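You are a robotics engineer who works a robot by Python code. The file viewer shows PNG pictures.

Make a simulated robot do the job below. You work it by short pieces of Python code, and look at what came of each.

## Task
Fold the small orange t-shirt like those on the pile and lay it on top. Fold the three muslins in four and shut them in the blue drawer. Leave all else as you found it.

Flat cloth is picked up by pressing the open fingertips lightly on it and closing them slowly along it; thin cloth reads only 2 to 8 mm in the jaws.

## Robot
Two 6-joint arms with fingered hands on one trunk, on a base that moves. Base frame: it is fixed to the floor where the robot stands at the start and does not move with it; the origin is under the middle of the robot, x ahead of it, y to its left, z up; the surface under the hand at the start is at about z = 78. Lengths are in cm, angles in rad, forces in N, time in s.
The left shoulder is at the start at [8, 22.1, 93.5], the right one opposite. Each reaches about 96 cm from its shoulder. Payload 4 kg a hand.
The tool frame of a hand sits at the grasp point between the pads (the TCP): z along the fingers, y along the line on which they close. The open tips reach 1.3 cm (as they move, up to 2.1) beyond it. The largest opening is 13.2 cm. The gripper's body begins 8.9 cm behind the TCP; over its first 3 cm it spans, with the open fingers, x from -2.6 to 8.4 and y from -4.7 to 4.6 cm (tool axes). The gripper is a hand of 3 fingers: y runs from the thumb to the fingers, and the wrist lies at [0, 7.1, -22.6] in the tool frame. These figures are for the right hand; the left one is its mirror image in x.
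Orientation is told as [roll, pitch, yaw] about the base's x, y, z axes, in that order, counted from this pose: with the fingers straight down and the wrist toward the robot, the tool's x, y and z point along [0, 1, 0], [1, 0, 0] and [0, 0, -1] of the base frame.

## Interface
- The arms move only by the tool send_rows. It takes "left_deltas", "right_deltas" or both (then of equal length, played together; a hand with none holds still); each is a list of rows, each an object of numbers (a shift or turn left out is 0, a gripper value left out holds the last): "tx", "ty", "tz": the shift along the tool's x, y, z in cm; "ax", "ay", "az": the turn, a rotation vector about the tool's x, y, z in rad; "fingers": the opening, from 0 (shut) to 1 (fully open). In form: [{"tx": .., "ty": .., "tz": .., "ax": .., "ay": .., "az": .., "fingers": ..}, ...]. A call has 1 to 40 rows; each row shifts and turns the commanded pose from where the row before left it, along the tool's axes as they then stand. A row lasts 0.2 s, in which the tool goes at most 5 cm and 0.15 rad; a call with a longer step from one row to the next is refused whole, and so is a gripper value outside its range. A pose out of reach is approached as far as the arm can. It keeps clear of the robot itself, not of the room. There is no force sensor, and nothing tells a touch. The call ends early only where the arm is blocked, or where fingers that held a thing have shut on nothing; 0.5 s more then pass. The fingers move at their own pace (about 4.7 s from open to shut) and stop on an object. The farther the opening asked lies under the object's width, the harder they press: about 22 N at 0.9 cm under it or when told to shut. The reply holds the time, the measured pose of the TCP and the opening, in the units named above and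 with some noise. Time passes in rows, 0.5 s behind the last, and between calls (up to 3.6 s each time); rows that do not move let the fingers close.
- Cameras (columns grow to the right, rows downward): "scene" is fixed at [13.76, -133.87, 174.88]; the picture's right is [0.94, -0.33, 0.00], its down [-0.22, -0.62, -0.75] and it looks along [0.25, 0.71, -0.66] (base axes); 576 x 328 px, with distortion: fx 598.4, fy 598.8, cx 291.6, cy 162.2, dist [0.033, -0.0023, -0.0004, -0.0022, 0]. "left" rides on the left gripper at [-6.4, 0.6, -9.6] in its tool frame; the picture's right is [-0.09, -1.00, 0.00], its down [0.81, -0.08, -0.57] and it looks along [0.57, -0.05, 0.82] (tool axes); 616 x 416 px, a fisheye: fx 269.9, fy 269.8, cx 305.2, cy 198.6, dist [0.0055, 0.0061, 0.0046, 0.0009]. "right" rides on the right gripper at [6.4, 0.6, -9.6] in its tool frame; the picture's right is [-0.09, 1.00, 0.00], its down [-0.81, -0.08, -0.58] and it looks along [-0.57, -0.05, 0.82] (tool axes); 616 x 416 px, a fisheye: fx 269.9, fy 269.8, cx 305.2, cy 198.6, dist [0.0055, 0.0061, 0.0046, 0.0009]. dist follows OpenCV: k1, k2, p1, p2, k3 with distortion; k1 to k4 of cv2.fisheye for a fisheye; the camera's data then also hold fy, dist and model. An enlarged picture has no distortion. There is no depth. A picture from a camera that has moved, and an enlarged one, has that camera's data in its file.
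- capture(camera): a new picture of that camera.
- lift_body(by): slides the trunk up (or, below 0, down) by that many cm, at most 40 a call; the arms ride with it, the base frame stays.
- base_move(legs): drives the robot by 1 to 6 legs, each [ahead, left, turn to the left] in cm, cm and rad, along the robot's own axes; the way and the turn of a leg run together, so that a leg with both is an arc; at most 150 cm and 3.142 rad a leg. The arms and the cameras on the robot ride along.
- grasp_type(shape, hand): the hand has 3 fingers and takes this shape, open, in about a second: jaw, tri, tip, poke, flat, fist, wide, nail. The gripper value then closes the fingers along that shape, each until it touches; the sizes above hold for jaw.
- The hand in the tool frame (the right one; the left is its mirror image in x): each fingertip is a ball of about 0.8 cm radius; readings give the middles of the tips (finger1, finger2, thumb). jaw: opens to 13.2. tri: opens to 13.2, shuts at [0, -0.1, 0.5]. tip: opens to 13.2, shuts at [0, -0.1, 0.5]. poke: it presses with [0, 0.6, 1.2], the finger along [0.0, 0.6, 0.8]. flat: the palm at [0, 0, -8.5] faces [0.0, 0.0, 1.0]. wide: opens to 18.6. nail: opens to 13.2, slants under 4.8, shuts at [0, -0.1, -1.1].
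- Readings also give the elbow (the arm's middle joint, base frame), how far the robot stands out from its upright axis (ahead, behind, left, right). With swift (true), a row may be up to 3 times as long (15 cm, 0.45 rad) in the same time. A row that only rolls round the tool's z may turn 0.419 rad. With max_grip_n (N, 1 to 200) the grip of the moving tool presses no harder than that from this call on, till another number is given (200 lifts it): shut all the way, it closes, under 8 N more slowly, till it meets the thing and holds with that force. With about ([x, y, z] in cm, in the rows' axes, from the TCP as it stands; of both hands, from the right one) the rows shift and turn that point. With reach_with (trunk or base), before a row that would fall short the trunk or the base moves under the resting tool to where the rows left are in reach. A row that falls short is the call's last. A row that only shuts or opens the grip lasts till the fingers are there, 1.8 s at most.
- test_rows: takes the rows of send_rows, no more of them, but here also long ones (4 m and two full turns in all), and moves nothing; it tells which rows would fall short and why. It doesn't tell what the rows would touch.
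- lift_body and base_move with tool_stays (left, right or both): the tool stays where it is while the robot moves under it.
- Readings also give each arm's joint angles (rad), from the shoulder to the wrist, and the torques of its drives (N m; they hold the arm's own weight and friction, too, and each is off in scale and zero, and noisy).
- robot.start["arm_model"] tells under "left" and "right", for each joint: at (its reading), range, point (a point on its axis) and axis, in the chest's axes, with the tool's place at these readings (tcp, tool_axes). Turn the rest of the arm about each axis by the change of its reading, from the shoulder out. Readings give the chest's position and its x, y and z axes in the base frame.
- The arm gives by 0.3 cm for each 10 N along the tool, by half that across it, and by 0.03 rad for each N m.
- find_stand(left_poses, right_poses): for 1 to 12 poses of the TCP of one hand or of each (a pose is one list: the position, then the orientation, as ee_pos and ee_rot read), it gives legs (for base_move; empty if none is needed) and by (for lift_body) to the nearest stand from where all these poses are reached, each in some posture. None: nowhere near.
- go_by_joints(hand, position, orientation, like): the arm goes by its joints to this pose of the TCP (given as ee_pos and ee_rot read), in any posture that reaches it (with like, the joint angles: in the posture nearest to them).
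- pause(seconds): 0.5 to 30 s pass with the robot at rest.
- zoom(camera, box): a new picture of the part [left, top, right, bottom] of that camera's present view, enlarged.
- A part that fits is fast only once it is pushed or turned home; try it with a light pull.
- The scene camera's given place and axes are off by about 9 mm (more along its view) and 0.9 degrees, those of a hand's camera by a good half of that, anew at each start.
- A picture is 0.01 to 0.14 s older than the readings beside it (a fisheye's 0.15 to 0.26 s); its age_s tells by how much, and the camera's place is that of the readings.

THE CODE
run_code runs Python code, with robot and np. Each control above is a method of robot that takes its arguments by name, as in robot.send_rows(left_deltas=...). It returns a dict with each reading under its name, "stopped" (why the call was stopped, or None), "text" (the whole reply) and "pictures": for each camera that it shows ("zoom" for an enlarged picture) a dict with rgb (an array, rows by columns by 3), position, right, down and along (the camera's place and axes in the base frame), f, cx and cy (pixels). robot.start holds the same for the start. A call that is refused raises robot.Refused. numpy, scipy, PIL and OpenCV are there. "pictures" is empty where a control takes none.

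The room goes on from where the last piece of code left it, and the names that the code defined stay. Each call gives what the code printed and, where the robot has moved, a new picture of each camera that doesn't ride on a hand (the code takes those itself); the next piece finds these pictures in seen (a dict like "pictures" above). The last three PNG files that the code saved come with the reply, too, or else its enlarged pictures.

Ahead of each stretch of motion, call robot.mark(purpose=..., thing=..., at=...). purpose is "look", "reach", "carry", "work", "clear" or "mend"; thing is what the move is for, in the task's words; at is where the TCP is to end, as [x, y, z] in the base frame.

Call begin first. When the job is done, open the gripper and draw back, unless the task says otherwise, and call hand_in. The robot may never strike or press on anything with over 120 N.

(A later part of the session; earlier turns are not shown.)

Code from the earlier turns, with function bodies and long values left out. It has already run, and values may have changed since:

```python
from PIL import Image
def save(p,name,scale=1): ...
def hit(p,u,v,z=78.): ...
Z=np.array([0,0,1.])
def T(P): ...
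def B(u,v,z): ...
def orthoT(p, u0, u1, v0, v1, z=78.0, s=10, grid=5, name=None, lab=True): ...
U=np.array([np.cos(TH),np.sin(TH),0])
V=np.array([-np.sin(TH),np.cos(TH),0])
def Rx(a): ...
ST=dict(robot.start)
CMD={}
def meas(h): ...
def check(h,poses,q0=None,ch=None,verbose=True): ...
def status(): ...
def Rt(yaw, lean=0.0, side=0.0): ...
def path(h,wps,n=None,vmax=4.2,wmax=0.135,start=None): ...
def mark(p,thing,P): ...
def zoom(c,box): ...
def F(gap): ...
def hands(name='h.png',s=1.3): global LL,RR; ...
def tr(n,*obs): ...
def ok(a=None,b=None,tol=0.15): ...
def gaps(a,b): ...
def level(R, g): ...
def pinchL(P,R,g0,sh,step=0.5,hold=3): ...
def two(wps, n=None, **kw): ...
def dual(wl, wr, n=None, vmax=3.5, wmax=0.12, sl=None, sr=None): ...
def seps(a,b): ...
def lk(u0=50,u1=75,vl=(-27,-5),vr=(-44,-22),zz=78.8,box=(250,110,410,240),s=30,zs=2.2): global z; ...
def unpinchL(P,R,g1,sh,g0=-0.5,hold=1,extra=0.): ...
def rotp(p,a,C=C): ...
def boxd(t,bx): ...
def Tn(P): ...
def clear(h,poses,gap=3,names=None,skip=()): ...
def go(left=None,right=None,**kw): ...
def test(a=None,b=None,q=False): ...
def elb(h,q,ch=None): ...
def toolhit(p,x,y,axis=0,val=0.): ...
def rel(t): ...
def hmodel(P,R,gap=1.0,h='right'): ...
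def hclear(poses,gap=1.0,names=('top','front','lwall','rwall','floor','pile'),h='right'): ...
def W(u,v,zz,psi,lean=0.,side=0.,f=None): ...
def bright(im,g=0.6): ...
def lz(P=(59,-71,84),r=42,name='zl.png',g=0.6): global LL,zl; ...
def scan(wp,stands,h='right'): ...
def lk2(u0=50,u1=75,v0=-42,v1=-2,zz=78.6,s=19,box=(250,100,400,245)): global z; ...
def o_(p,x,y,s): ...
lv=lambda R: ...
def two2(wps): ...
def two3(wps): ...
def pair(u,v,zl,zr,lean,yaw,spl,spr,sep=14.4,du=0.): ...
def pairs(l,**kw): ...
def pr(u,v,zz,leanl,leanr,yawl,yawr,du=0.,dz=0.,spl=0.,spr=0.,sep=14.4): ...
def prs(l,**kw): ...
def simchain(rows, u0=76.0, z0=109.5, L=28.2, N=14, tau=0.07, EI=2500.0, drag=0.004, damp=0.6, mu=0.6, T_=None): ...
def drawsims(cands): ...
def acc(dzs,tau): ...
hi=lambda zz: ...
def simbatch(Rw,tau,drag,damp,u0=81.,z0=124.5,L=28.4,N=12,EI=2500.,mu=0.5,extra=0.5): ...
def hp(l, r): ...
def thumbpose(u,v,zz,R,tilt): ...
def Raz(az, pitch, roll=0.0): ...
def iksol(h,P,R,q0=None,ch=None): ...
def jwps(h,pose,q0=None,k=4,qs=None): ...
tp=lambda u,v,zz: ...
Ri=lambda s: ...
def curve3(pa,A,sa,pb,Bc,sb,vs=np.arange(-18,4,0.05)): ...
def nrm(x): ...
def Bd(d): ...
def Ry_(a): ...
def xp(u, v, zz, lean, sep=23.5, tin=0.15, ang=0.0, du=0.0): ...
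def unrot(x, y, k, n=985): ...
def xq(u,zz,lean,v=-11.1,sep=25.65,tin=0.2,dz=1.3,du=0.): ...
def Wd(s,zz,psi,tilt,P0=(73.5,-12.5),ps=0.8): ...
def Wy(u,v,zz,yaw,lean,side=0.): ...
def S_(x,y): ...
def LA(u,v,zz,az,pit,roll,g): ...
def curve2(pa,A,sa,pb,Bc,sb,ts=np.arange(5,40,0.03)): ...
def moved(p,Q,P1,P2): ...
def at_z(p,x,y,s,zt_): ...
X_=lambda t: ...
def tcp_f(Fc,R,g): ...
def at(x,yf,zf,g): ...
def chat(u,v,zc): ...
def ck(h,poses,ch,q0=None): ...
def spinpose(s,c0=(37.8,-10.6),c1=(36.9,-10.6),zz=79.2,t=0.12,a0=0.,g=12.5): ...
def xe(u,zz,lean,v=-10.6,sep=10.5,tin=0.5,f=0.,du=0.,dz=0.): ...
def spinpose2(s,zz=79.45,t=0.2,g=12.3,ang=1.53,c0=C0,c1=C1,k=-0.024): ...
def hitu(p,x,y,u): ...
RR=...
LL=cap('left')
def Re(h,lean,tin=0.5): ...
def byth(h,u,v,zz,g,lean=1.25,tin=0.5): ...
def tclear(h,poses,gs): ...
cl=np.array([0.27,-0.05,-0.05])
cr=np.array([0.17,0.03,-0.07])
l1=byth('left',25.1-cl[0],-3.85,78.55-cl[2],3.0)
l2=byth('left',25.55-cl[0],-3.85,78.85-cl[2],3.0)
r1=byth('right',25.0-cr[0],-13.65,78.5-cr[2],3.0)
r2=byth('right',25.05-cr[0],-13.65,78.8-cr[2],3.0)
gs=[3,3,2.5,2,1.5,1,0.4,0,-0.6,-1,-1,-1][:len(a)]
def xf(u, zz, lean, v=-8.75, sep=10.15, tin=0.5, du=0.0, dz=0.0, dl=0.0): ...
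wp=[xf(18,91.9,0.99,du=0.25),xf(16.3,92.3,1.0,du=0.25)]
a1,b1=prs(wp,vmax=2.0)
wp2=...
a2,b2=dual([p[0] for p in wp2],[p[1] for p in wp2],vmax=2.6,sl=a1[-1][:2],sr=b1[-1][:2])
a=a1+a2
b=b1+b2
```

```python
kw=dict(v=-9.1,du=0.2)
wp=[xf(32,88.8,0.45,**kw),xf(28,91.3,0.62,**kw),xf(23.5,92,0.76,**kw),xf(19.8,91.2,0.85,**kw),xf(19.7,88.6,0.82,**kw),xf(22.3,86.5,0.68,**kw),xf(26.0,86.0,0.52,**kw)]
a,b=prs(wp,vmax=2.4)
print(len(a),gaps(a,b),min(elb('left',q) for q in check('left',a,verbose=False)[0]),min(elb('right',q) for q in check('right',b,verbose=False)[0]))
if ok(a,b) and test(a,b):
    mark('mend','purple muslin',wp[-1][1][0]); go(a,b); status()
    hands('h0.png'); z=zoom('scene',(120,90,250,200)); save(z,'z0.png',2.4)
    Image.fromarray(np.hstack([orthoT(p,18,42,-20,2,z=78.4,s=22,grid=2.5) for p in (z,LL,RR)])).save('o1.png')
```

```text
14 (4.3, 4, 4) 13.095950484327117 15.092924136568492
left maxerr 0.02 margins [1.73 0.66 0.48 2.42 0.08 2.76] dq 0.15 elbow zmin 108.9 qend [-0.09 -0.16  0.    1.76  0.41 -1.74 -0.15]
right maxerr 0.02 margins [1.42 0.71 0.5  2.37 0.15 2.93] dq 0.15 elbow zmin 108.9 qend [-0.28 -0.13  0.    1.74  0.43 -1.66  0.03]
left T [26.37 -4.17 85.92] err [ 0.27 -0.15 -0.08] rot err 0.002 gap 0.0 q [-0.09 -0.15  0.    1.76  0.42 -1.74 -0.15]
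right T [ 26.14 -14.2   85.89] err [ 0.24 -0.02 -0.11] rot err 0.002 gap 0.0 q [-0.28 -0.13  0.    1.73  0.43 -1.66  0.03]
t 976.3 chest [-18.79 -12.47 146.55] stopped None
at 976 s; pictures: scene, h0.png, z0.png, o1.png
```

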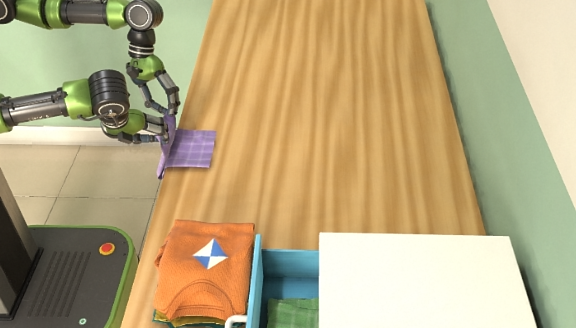

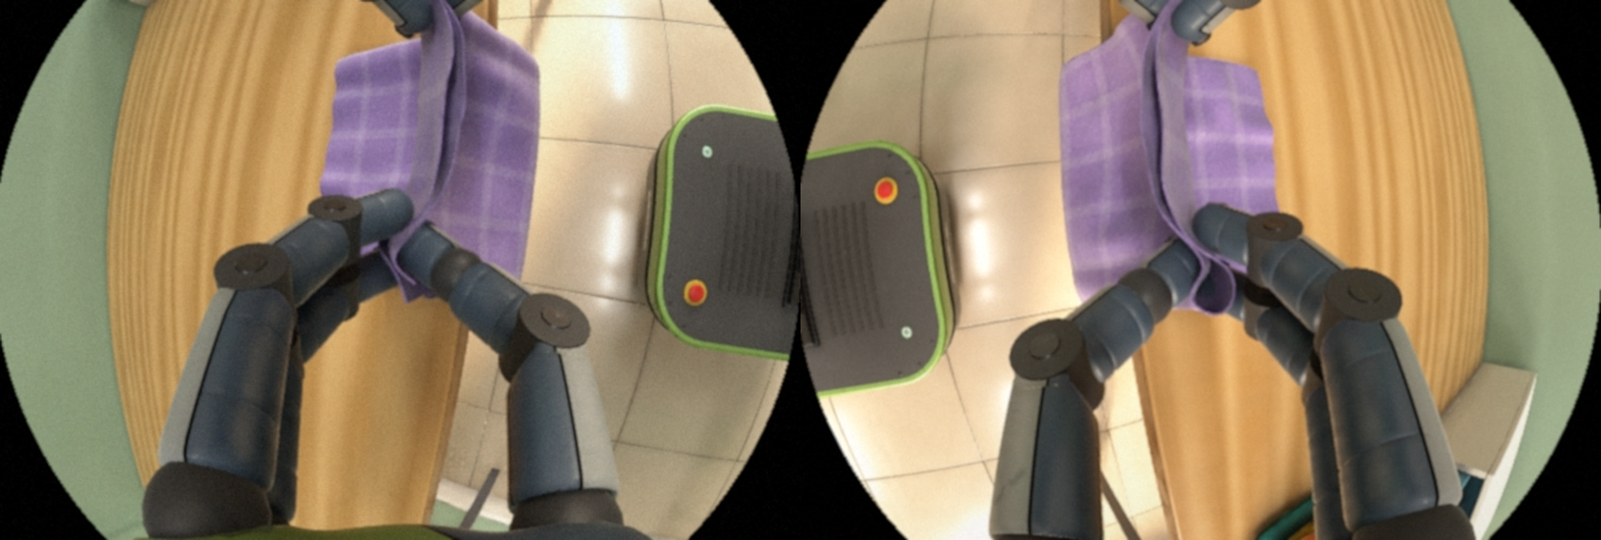

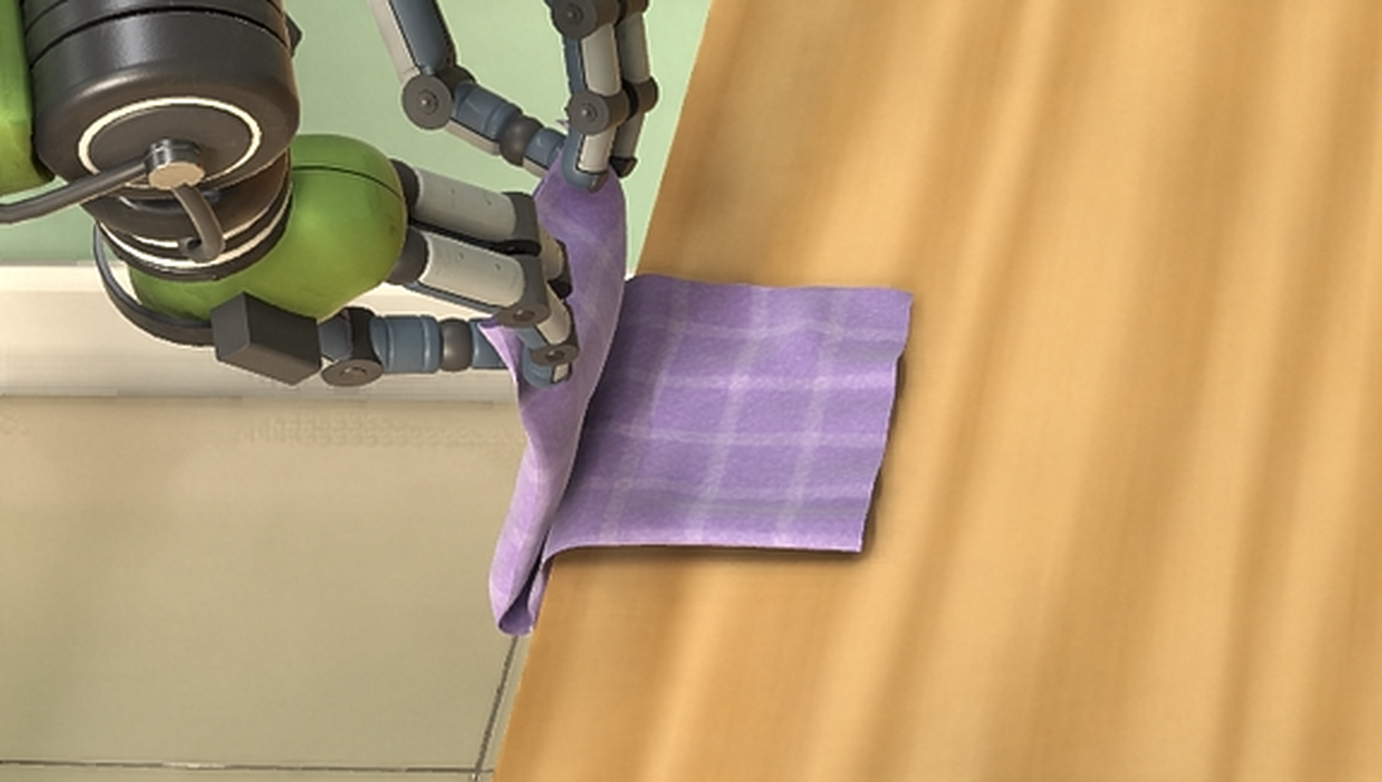

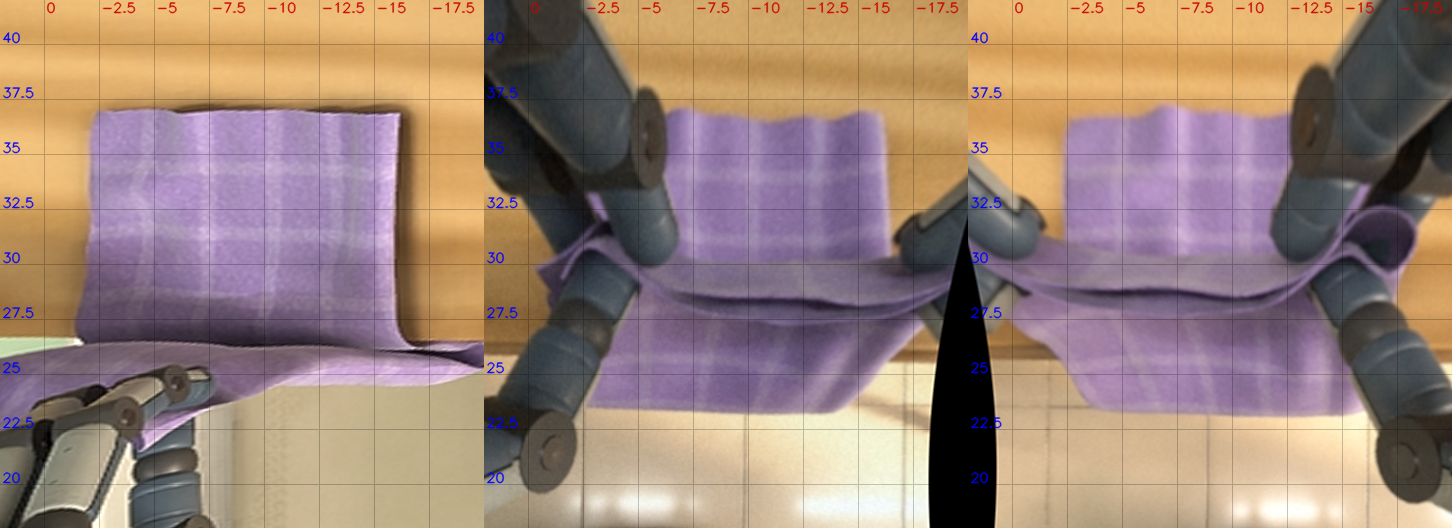

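```python
kw=dict(v=-9.1,du=0.45)
wp=[xf(29.2,85.4,0.39,**kw),xf(32.0,83.8,0.26,**kw),xf(33.7,82.0,0.16,**kw),xf(34.3,80.9,0.12,**kw)]
a,b=prs(wp,vmax=2.0)
print(len(a),gaps(a,b))
if ok(a,b) and test(a,b):
    mark('work','purple muslin',wp[-1][1][0]); go(a,b); status()
    hands('h0.png'); z=zoom('scene',(130,100,250,195)); save(z,'z0.png',2.4)
    Image.fromarray(np.hstack([orthoT(p,18,42,-20,2,z=78.8,s=22,grid=2.5) for p in (z,LL,RR)])).save('o1.png')
```

```text
7 (4.3, 4, 4)
left maxerr 0.02 margins [1.78 1.02 0.83 2.41 0.09 2.86] dq 0.17 elbow zmin 108.9 qend [-0.06  0.35  0.    1.    0.45 -1.89 -0.12]
right maxerr 0.02 margins [1.59 1.05 0.85 2.35 0.16 2.95] dq 0.17 elbow zmin 108.9 qend [-0.19  0.36  0.    0.98  0.51 -1.82  0.  ]
left T [34.77 -4.09 80.8 ] err [ 0.24 -0.06 -0.1 ] rot err 0.005 gap 0.0 q [-0.06  0.35  0.    1.    0.45 -1.89 -0.12]
right T [ 34.26 -14.16  80.75] err [ 0.18  0.01 -0.15] rot err 0.007 gap 0.0 q [-0.19  0.36  0.    0.99  0.51 -1.83  0.  ]
t 978.2 chest [-18.59 -12.45 146.55] stopped None
at 978 s; pictures: scene, h0.png, z0.png, o1.png
```

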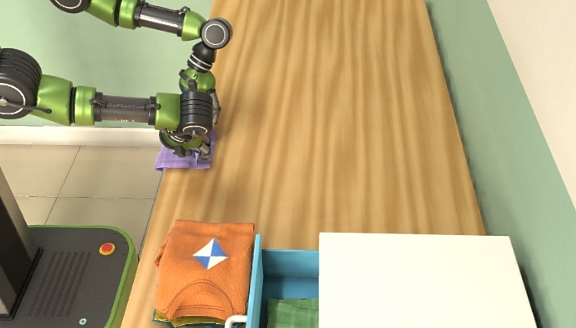

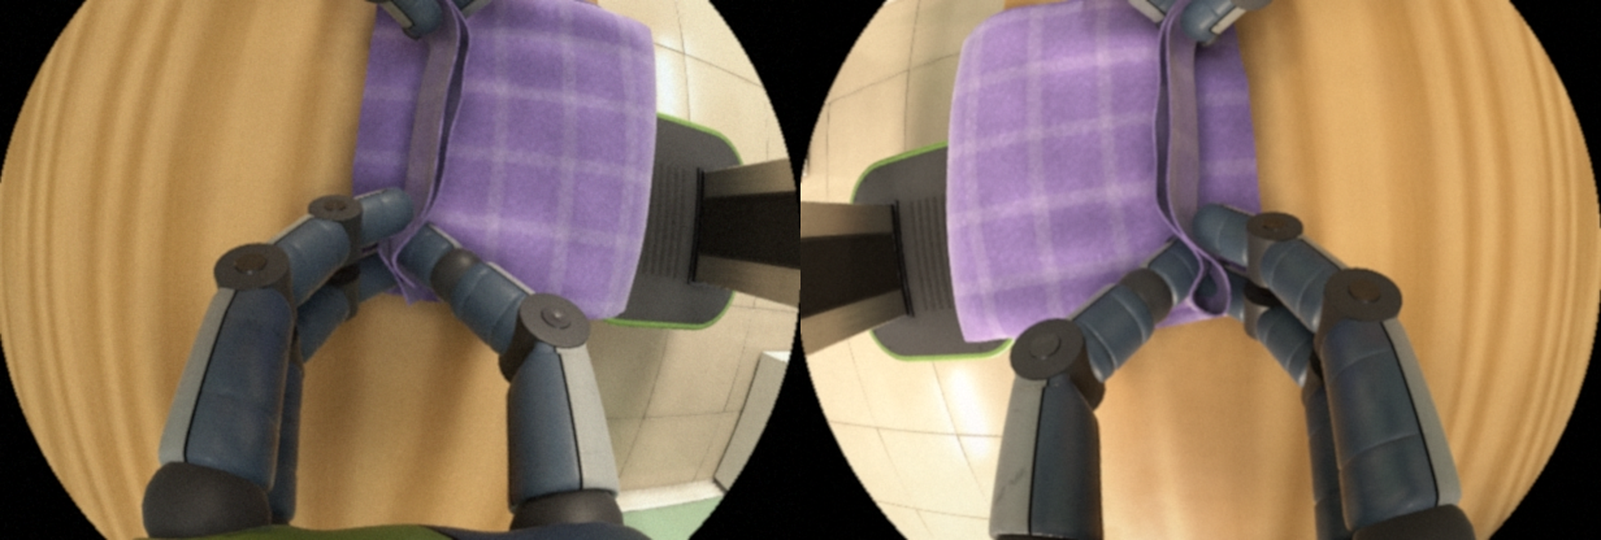

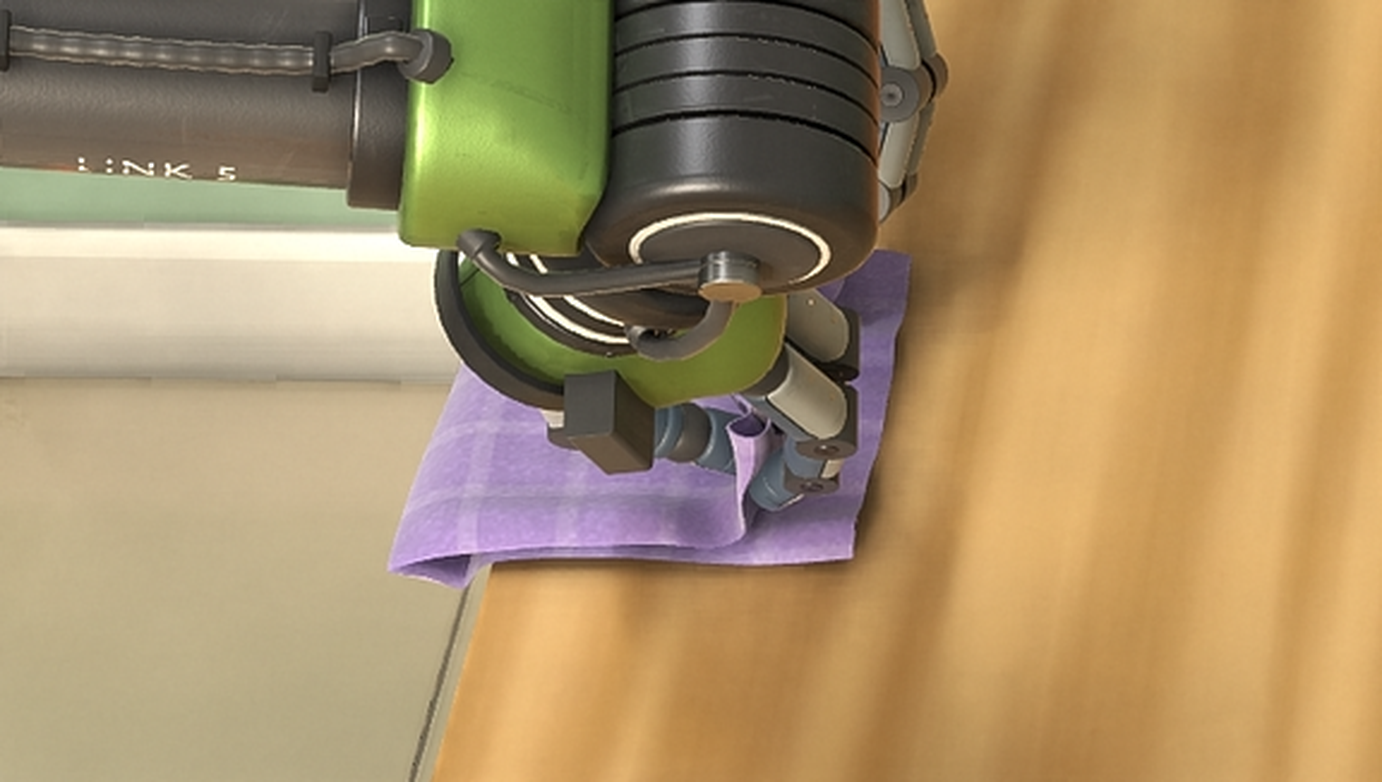

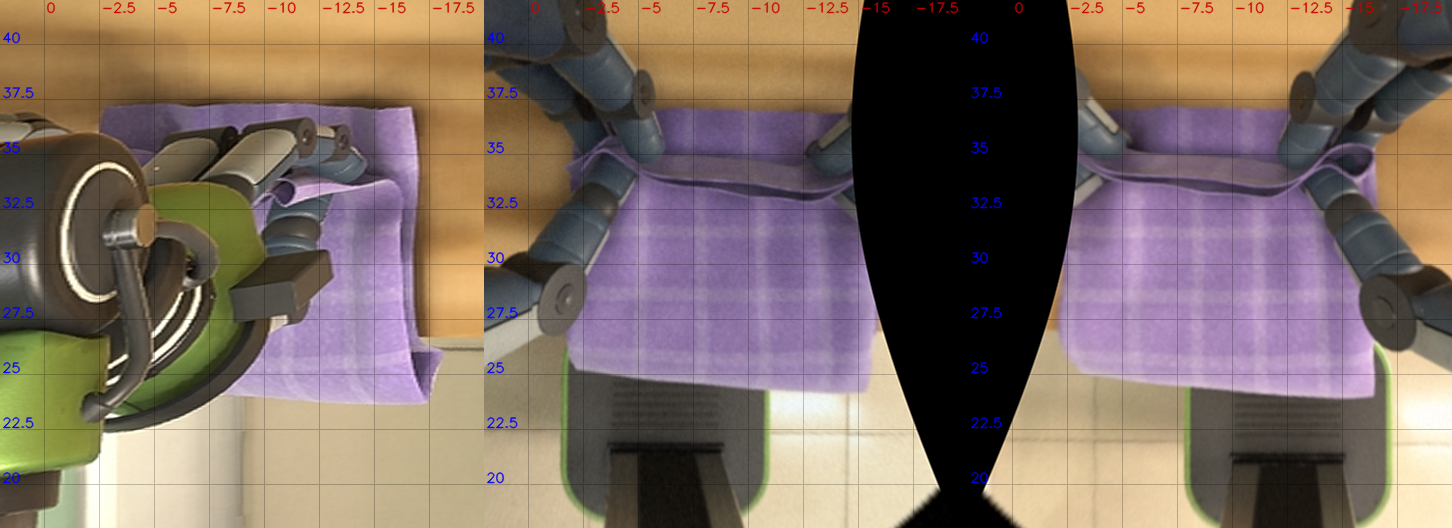

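```python
kw=dict(v=-9.1,du=0.45)
L_=[xf(34.35,80.35,0.12,**kw),xf(34.4,80.02,0.12,**kw),xf(34.8,80.0,0.12,**kw),xf(35.5,80.0,0.12,**kw),xf(36.05,80.0,0.12,**kw),xf(36.1,80.55,0.12,**kw)]
a=[p[0] for p in L_]; b=[p[1] for p in L_]
Pl,Rl,_=a[-1]; Pr,Rr,_=b[-1]
a+=unpinchL(Pl,Rl@Rx(0.055),3.2,-1,g0=-0.3); b+=unpinchL(Pr,Rr@Rx(0.055),3.2,-1,g0=-0.3)
print(len(a),gaps(a,b))
if ok(a,b) and test(a,b):
    go(a,b); status()
    hands('h0.png'); z=zoom('scene',(130,100,250,195)); save(z,'z0.png',2.4)
    Image.fromarray(np.hstack([orthoT(p,18,44,-20,2,z=78.8,s=22,grid=2.5) for p in (z,LL,RR)])).save('o1.png')
```

```text
14 (4.3, 4, 4)
left maxerr 0.02 margins [1.81 1.51 0.68 2.42 0.14 2.83] dq 0.04 elbow zmin 112.7 qend [-0.05  0.52  0.    0.72  0.43 -1.82 -0.17]
right maxerr 0.02 margins [1.68 1.52 0.66 2.35 0.2  2.94] dq 0.04 elbow zmin 112.9 qend [-0.18  0.53  0.    0.7   0.49 -1.76 -0.07]
left T [38.36 -4.1  80.6 ] err [ 0.3  -0.08 -0.16] rot err 0.006 gap 3.26 q [-0.05  0.53  0.    0.71  0.43 -1.82 -0.17]
right T [ 37.91 -14.14  80.51] err [ 0.3   0.04 -0.25] rot err 0.006 gap 3.26 q [-0.18  0.55  0.    0.68  0.49 -1.75 -0.07]
t 981.5 chest [-18.49 -12.45 146.54] stopped None
at 981 s; pictures: scene, h0.png, z0.png, o1.png
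```

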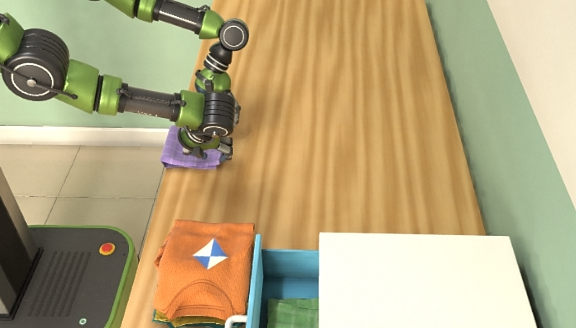

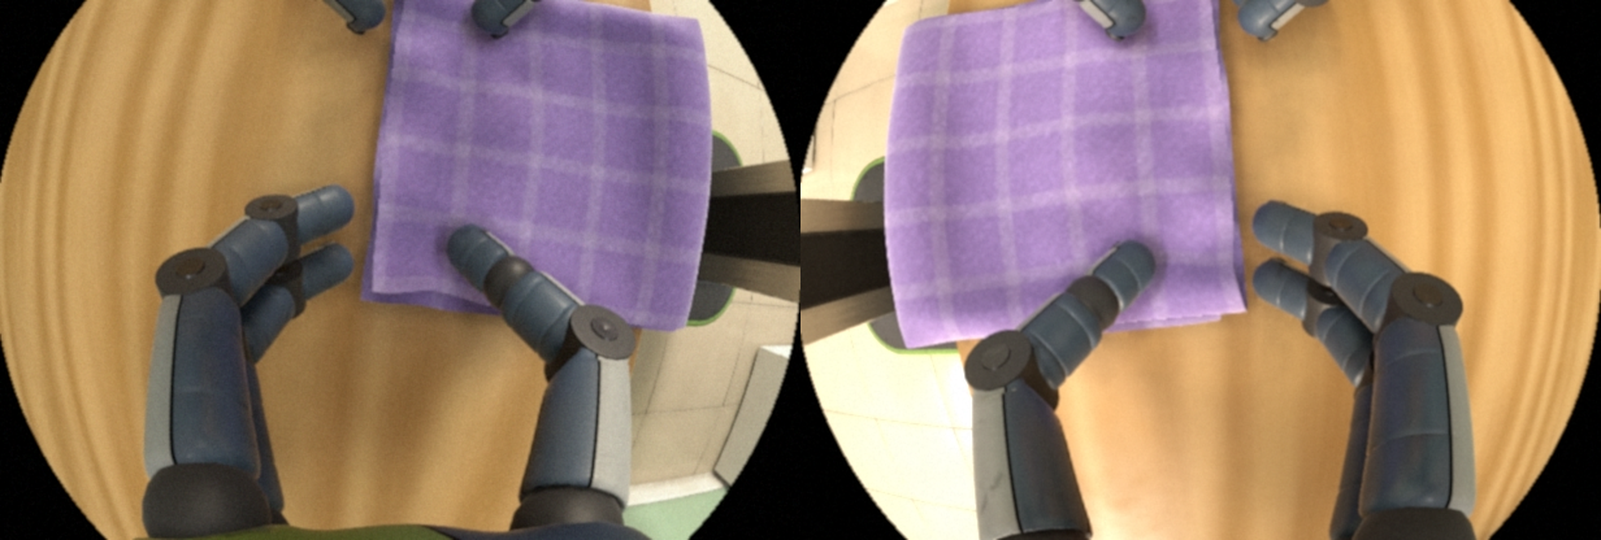

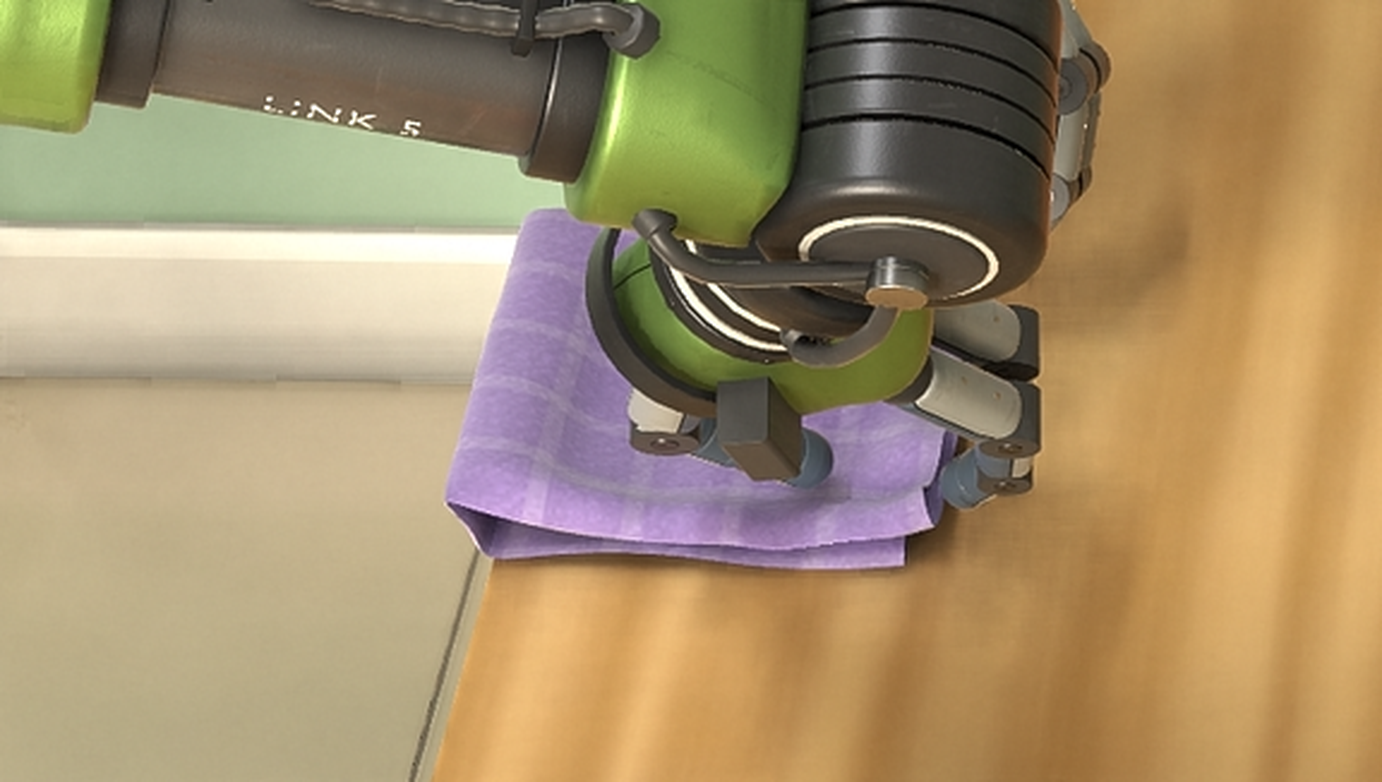

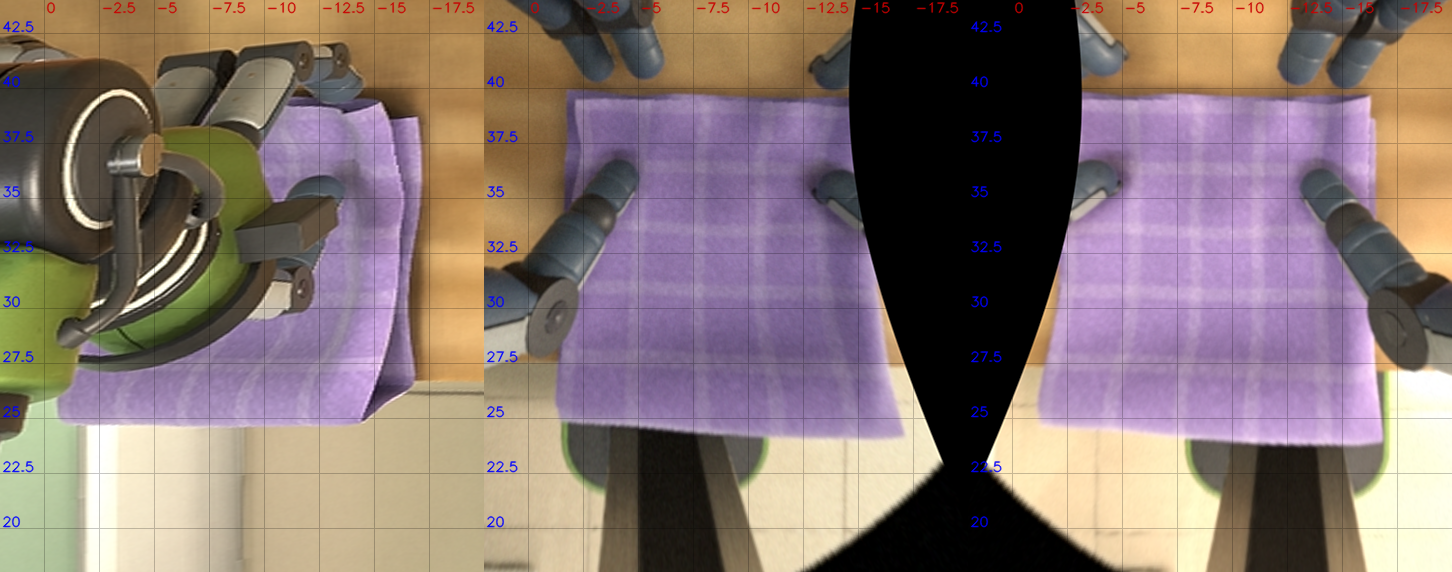

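```python
tr('right apex',o_(z,446,500,2.4),o_(RR,908-801,347,1.3),o_(LL,698,20,1.3))
tr('left apex',o_(z,527,211,2.4),o_(RR,917-801,22,1.3),o_(LL,685,330,1.3))
tr('far right',o_(z,932,527,2.4),o_(RR,1245-801,312,1.3))
o=o_(z,490,555,2.4); print(T(hit(*o,78.)))
print(np.round(T(meas('left')[0]+meas('left')[1]@np.array(ST['left_fingertips'][2])),2),np.round(T(meas('right')[0]+meas('right')[1]@np.array(ST['right_fingertips'][2])),2))
```

```text
right apex [ 25.42 -16.06  80.18] [0.14 0.25 0.22]
left apex [25.11 -1.22 78.95] [0.3  0.38 0.16]
far right [ 39.47 -16.07  79.49] [0.02 0.02]
[ 26.28 -15.85  78.  ]
[35.91 -4.34 79.95] [ 35.46 -13.93  79.91]
at 981 s; pictures: none, as the robot has not moved
```

```python
g=3.2
def bt(h,u,v,zz,lean,g=g,tin=0.5):
    e={'left':np.array([0.3,-0.08,-0.16]),'right':np.array([0.28,0.03,-0.22])}[h]
    return byth(h,u-e[0],v-e[1],zz-e[2],g,lean,tin)
print(T(bt('left',35.91,-4.34,79.95,0.12)[0]-CMD['left'][0]),T(bt('right',35.46,-13.93,79.91,0.12)[0]-CMD['right'][0]))
seq=[(0,79.75,0.22),(0,79.4,0.33),(0,79.17,0.37),(-0.4,79.15,0.37),(-1.2,79.15,0.37),(-1.8,79.15,0.37)]
a=[bt('left',35.9+d,-4.45,zz,ln) for d,zz,ln in seq]; b=[bt('right',35.5+d,-13.8,zz,ln) for d,zz,ln in seq]
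for h,x in (('left',a),('right',b)):
    tp=np.array(ST[h+'_fingertips']); print(np.round((tp@x[-1][1].T+x[-1][0])[:,2]-0.8,2))
preR=byth('right',20.8,-9.6,75.3,4.5,1.25,0.1)
b2=path('right',[(b[-1][0]+Z*2.2-U*0.3,Re('right',0.42,0.5),F(g)),(B(30,-15,85.3),Re('right',0.68,0.42),F(4.5)),(B(23,-14,84.8),Re('right',1.0,0.27),F(4.5)),(B(19.8,-11.5,81.3),Re('right',1.2,0.14),F(4.5)),preR],start=b[-1][:2],vmax=3.2,wmax=0.11)
A=a+[a[-1]]*len(b2); Bb=b+b2
print(len(Bb),gaps(A,Bb),tclear('right',b2,[4.5]*len(b2)),min(elb('right',q) for q in check('right',Bb,verbose=False)[0]))
if ok(A,Bb) and test(A,Bb) and gaps(A,Bb)[0]>2:
    mark('work','purple muslin',b[-1][0]); go(a,b)
    mark('reach','purple muslin',B(25,-9.2,79.3)); go(None,b2); status()
    hands('h0.png'); z=zoom('scene',(120,100,240,195)); save(z,'z0.png',2.4)
```

```text
[-0.06 -0.03  0.01] [-0.04  0.01  0.03]
[80.66 79.62 78.53]
[80.81 79.69 78.64]
18 (4.0, 4, 4) [0.9 2.6 3.6 4.1 3.9 3.9 4.6 5.3 5.8 6.  4.2 3.6] 15.669673059914034
left maxerr 0.01 margins [1.8  1.41 0.84 2.44 0.2  2.79] dq 0.14 elbow zmin 111.3 qend [-0.07  0.26  0.    1.14  0.41 -1.75 -0.2 ]
right maxerr 0.02 margins [0.82 0.79 0.75 2.3  0.26 1.74] dq 0.31 elbow zmin 108.9 qend [-1.05 -0.2   0.    1.37 -0.56 -0.88  1.26]
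left T [36.18 -4.27 80.48] err [ 0.23 -0.1  -0.06] rot err 0.006 gap 3.2 q [-0.07  0.27  0.    1.12  0.4  -1.75 -0.2 ]
right T [21.55 -9.64 78.31] err [ 0.17 -0.   -0.06] rot err 0.002 gap 4.51 q [-1.04 -0.2   0.    1.37 -0.56 -0.88  1.25]
t 986.2 chest [-18.75 -12.48 146.55] stopped None
at 986 s; pictures: scene, h0.png, z0.png
```

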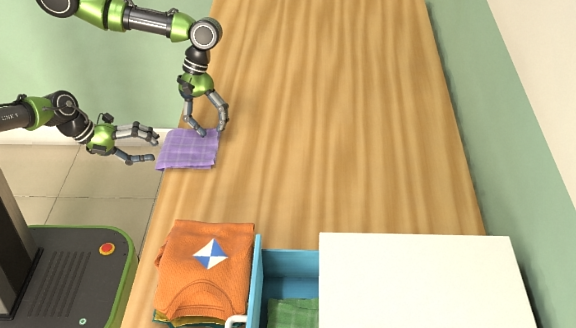

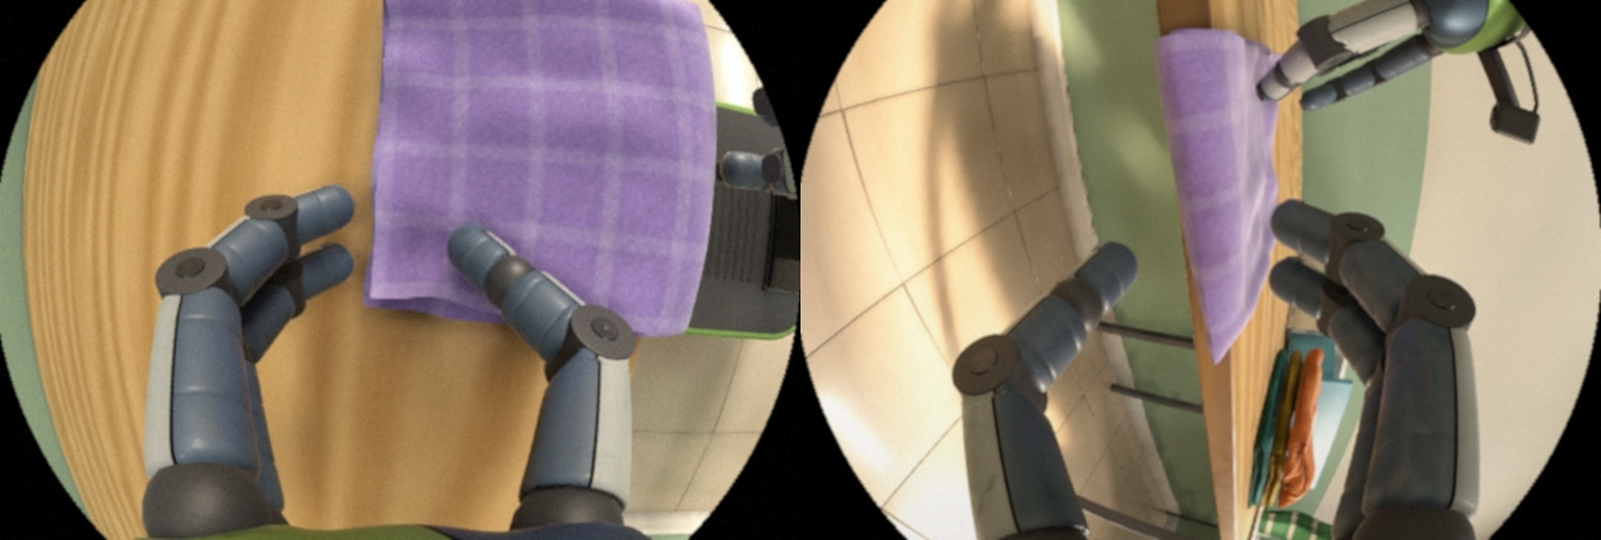

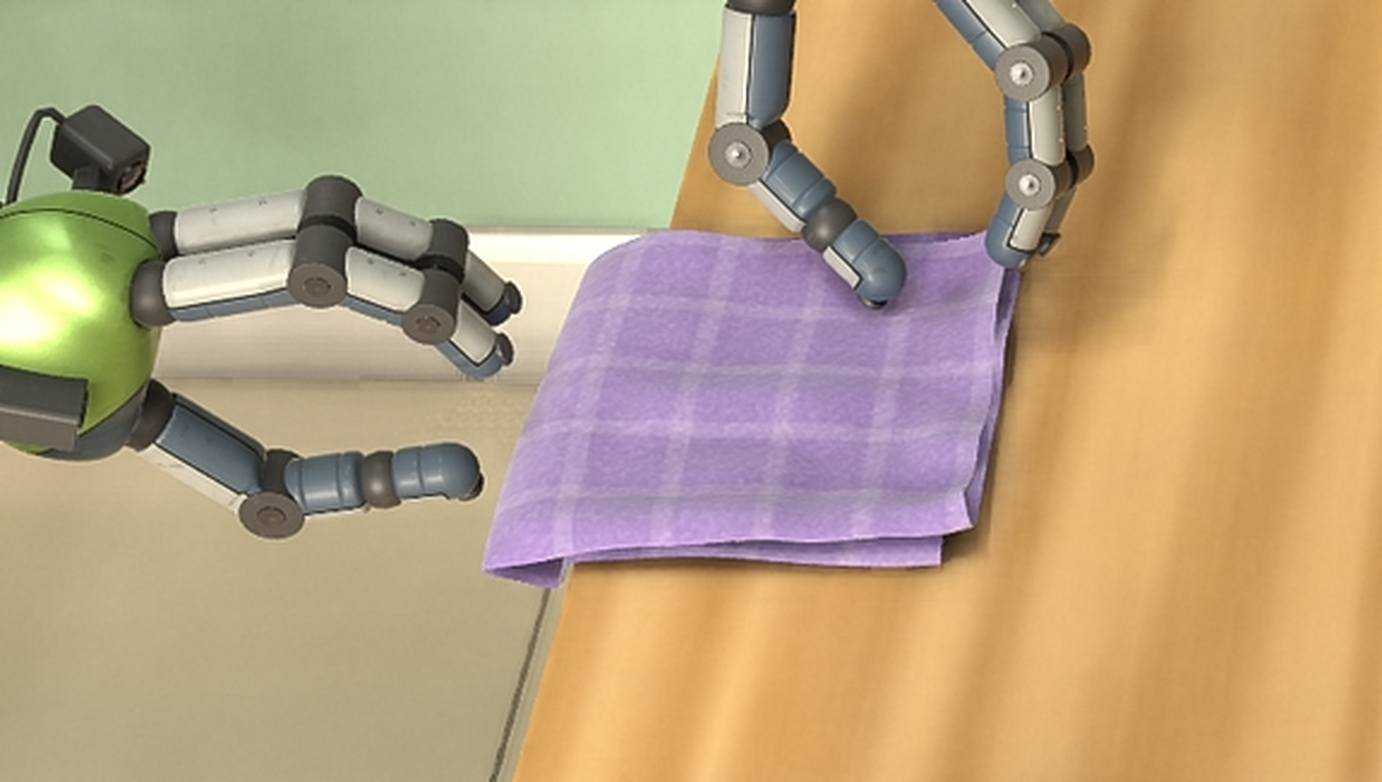

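```python
tr('right apex',o_(z,483,570,2.4),o_(RR,1216-801,363,1.3))
for xy in ((1158,40),(1166,120),(1178,200),(1190,270),(1205,335)):
    o=o_(RR,xy[0]-801,xy[1],1.3); print(xy,[np.round(hitu(*o,u),1) for u in (25.7,25,24.3)])
for xy in ((700,5),(716,120),(714,200),(690,330)):
    o=o_(LL,*xy,1.3); print(xy,[np.round(T(hit(*o,zz)),1) for zz in (77,78)])
print(T(RR['position']))
```

```text
right apex [ 23.64 -16.33  77.75] [0.08 0.08]
(1158, 40) [array([25.7, -2. , 75.8]), array([25. , -2.1, 76.1]), array([24.3, -2.1, 76.4])]
(1166, 120) [array([25.7, -5.4, 75.8]), array([25. , -5.3, 76.1]), array([24.3, -5.2, 76.4])]
(1178, 200) [array([25.7, -8.9, 75.8]), array([25. , -8.6, 76.1]), array([24.3, -8.3, 76.4])]
(1190, 270) [array([ 25.7, -12.4,  76.1]), array([ 25. , -11.9,  76.4]), array([ 24.3, -11.5,  76.7])]
(1205, 335) [array([ 25.7, -16.7,  76.4]), array([ 25. , -16. ,  76.7]), array([ 24.3, -15.4,  77. ])]
(700, 5) [array([ 23.3, -16.6,  77. ]), array([ 24. , -15.8,  78. ])]
(716, 120) [array([ 23.4, -10.7,  77. ]), array([ 24. , -10.4,  78. ])]
(714, 200) [array([23.5, -7.2, 77. ]), array([24.2, -7.1, 78. ])]
(690, 330) [array([23.9, -1.6, 77. ]), array([24.6, -1.8, 78. ])]
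[12.34 -3.74 81.85]
at 986 s; pictures: none, as the robot has not moved
```

```python
tq=[(22.2,-9.3,74.9,5,0.08),(24.0,-9.0,74.7,5,0.05),(25.15,-8.9,74.8,5,0.03),(25.1,-8.9,75.6,5,0.02),(24.75,-8.9,76.5,4.6,0.02),(24.7,-8.9,77.4,4.2,0.02),(24.9,-8.9,78.3,3.7,0.02),(25.35,-8.9,78.9,3.4,0.02),(25.9,-8.9,79.15,3.2,0.02),(26.0,-8.9,79.15,3.2,0.02)]
b=[byth('right',u-0.17,v,zz+0.07,g_,1.25,ti) for u,v,zz,g_,ti in tq]
A=[(CMD['left'][0],CMD['left'][1],None)]*len(b)
print(tclear('right',b,[t[3] for t in tq]),gaps(A,b))
if ok(None,b) and test(None,b):
    go(None,b); status()
    hands('h0.png'); z=zoom('scene',(120,100,240,195)); save(z,'z0.png',2.4)
```

```text
[2.8 1.5 0.4 0.2 0.6 0.6 0.5 0.4 0.3 0.3] (4.0, 7, 6)
right maxerr 0.01 margins [0.85 0.99 1.16 2.3  1.01 1.76] dq 0.05 elbow zmin 108.9 qend [-0.95 -0.12  0.    1.4  -0.52 -0.99  1.16]
left T [36.2  -4.26 80.45] err [ 0.25 -0.09 -0.09] rot err 0.006 gap 3.32 q [-0.07  0.27  0.    1.12  0.4  -1.75 -0.2 ]
right T [26.39 -8.9  81.55] err [ 0.19  0.01 -0.13] rot err 0.004 gap 3.13 q [-0.95 -0.12  0.    1.4  -0.52 -1.    1.16]
t 988.6 chest [-18.71 -12.44 146.55] stopped None
at 989 s; pictures: scene, h0.png, z0.png
```

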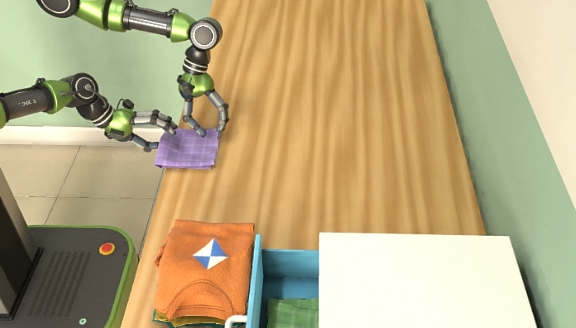

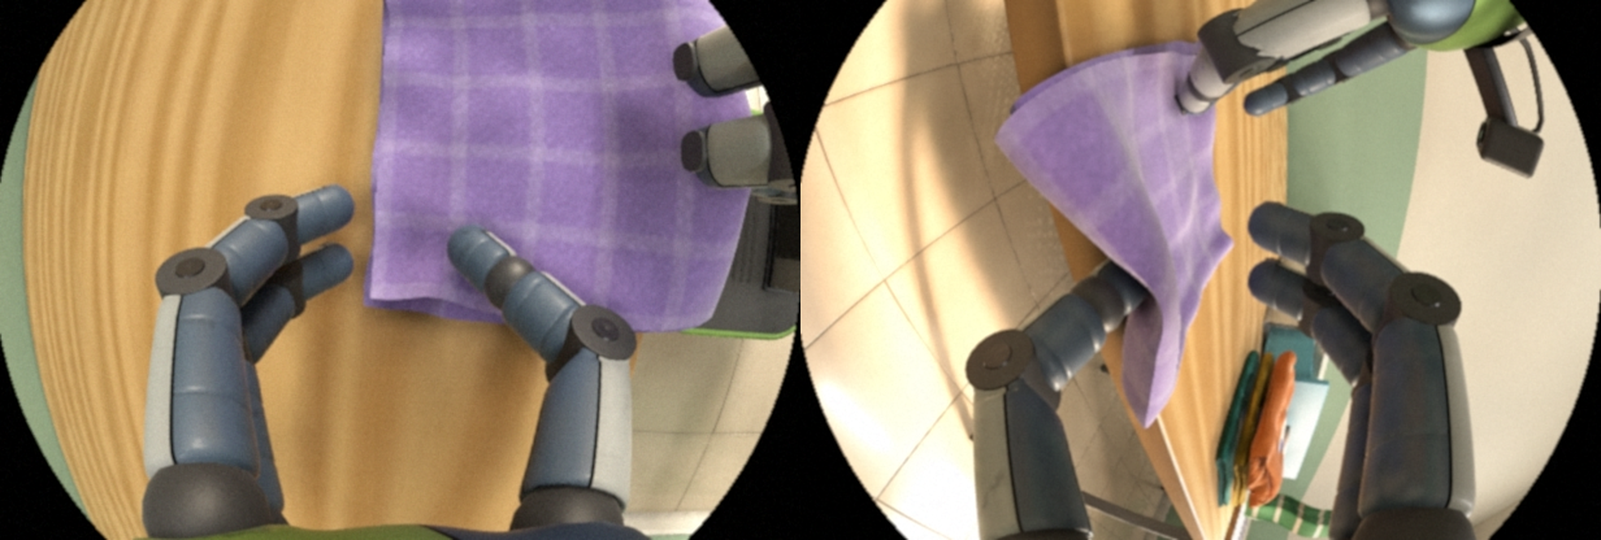

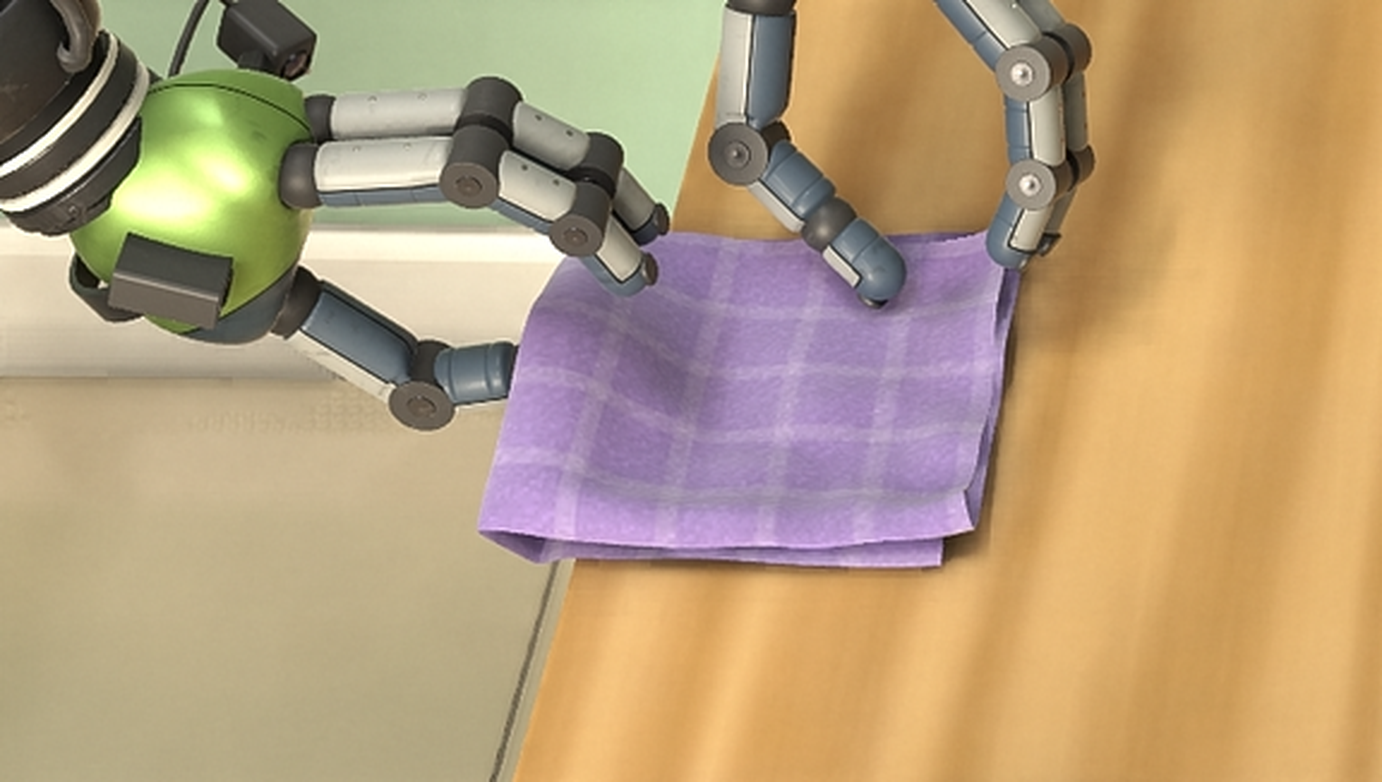

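```python
P,R=CMD['right']
b=pinchL(P,R,3.2,-1,hold=2)
print(tclear('right',b,[2.7,2.2,1.7,1.1,0.6,0,0,0,0][:len(b)]))
if ok(None,b) and test(None,b):
    go(None,b); status(); print(ST['right_fingertips'])
Pl,Rl=CMD['left']; P,R=CMD['right']
a=path('left',[(Pl+Z*2.6+V*0.5,Re('left',0.42,0.5),F(3.2)),(B(34,1.5,88),Rt(0.3,0.55,-0.55),F(3.2)),(B(30,6,92),Rt(0.8,0.5,-0.6),F(3.2))],vmax=3.0,wmax=0.11)
b=path('right',[(B(26.3,-9.0,83.5),lv(Rt(0,1.12)),0.),(B(27.8,-9.3,88.3),lv(Rt(0,0.88)),0.),(B(30,-10,92.8),lv(Rt(-0.03,0.68)),0.)],vmax=2.2,wmax=0.09)
b=[(P,R,0.)]*3+b
a=a+[a[-1]]*(len(b)-len(a)); b=b+[b[-1]]*(len(a)-len(b))
print(len(a),gaps(a,b))
if ok(a,b) and test(a,b) and gaps(a,b)[0]>2:
    mark('carry','purple muslin',B(60,-78,86)); go(a,b); status(); print(ST['right_fingertips'])
    hands('h0.png'); z=zoom('scene',(120,70,260,195)); save(z,'z0.png',2.2)
```

```text
[0.3 0.3 0.3 0.3 0.3 0.3 0.3 0.3 0.3]
right maxerr 0.01 margins [0.88 1.03 1.19 2.24 1.04 1.72] dq 0.02 elbow zmin 108.9 qend [-0.98 -0.11  0.    1.31 -0.62 -0.92  1.28]
left T [36.18 -4.25 80.48] err [ 0.23 -0.08 -0.06] rot err 0.006 gap 3.16 q [-0.07  0.27  0.    1.12  0.4  -1.75 -0.2 ]
right T [25.88 -8.91 80.02] err [ 0.18  0.   -0.14] rot err 0.004 gap 0.0 q [-0.98 -0.11  0.    1.31 -0.62 -0.92  1.28]
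t 991.0 chest [-18.73 -12.44 146.55] stopped None
[[1.21, 0.68, 0.68], [-1.18, 0.56, 0.69], [0.02, -1.01, 0.49]]
13 (4.3, 7, 6)
left maxerr 0.02 margins [1.51 1.12 0.9  1.8  0.06 2.44] dq 0.11 elbow zmin 109.0 qend [ 0.36 -0.03  0.    1.67  1.07 -1.95  0.57]
right maxerr 0.01 margins [0.88 1.02 0.78 2.24 0.22 1.72] dq 0.13 elbow zmin 108.9 qend [-0.66  0.04  0.    1.78 -0.01 -1.79  0.69]
left T [30.31  5.92 91.86] err [ 0.31 -0.08 -0.14] rot err 0.006 gap 3.16 q [ 0.35 -0.03  0.    1.67  1.06 -1.94  0.57]
right T [30.27 -9.97 92.67] err [ 0.27  0.03 -0.13] rot err 0.005 gap 0.0 q [-0.66  0.04  0.    1.78 -0.   -1.78  0.68]
t 994.2 chest [-18.72 -12.38 146.54] stopped None
[[1.18, 0.63, 0.7], [-1.25, 0.5, 0.6], [0.02, -1.01, 0.49]]
at 995 s; pictures: scene, h0.png, z0.png
```

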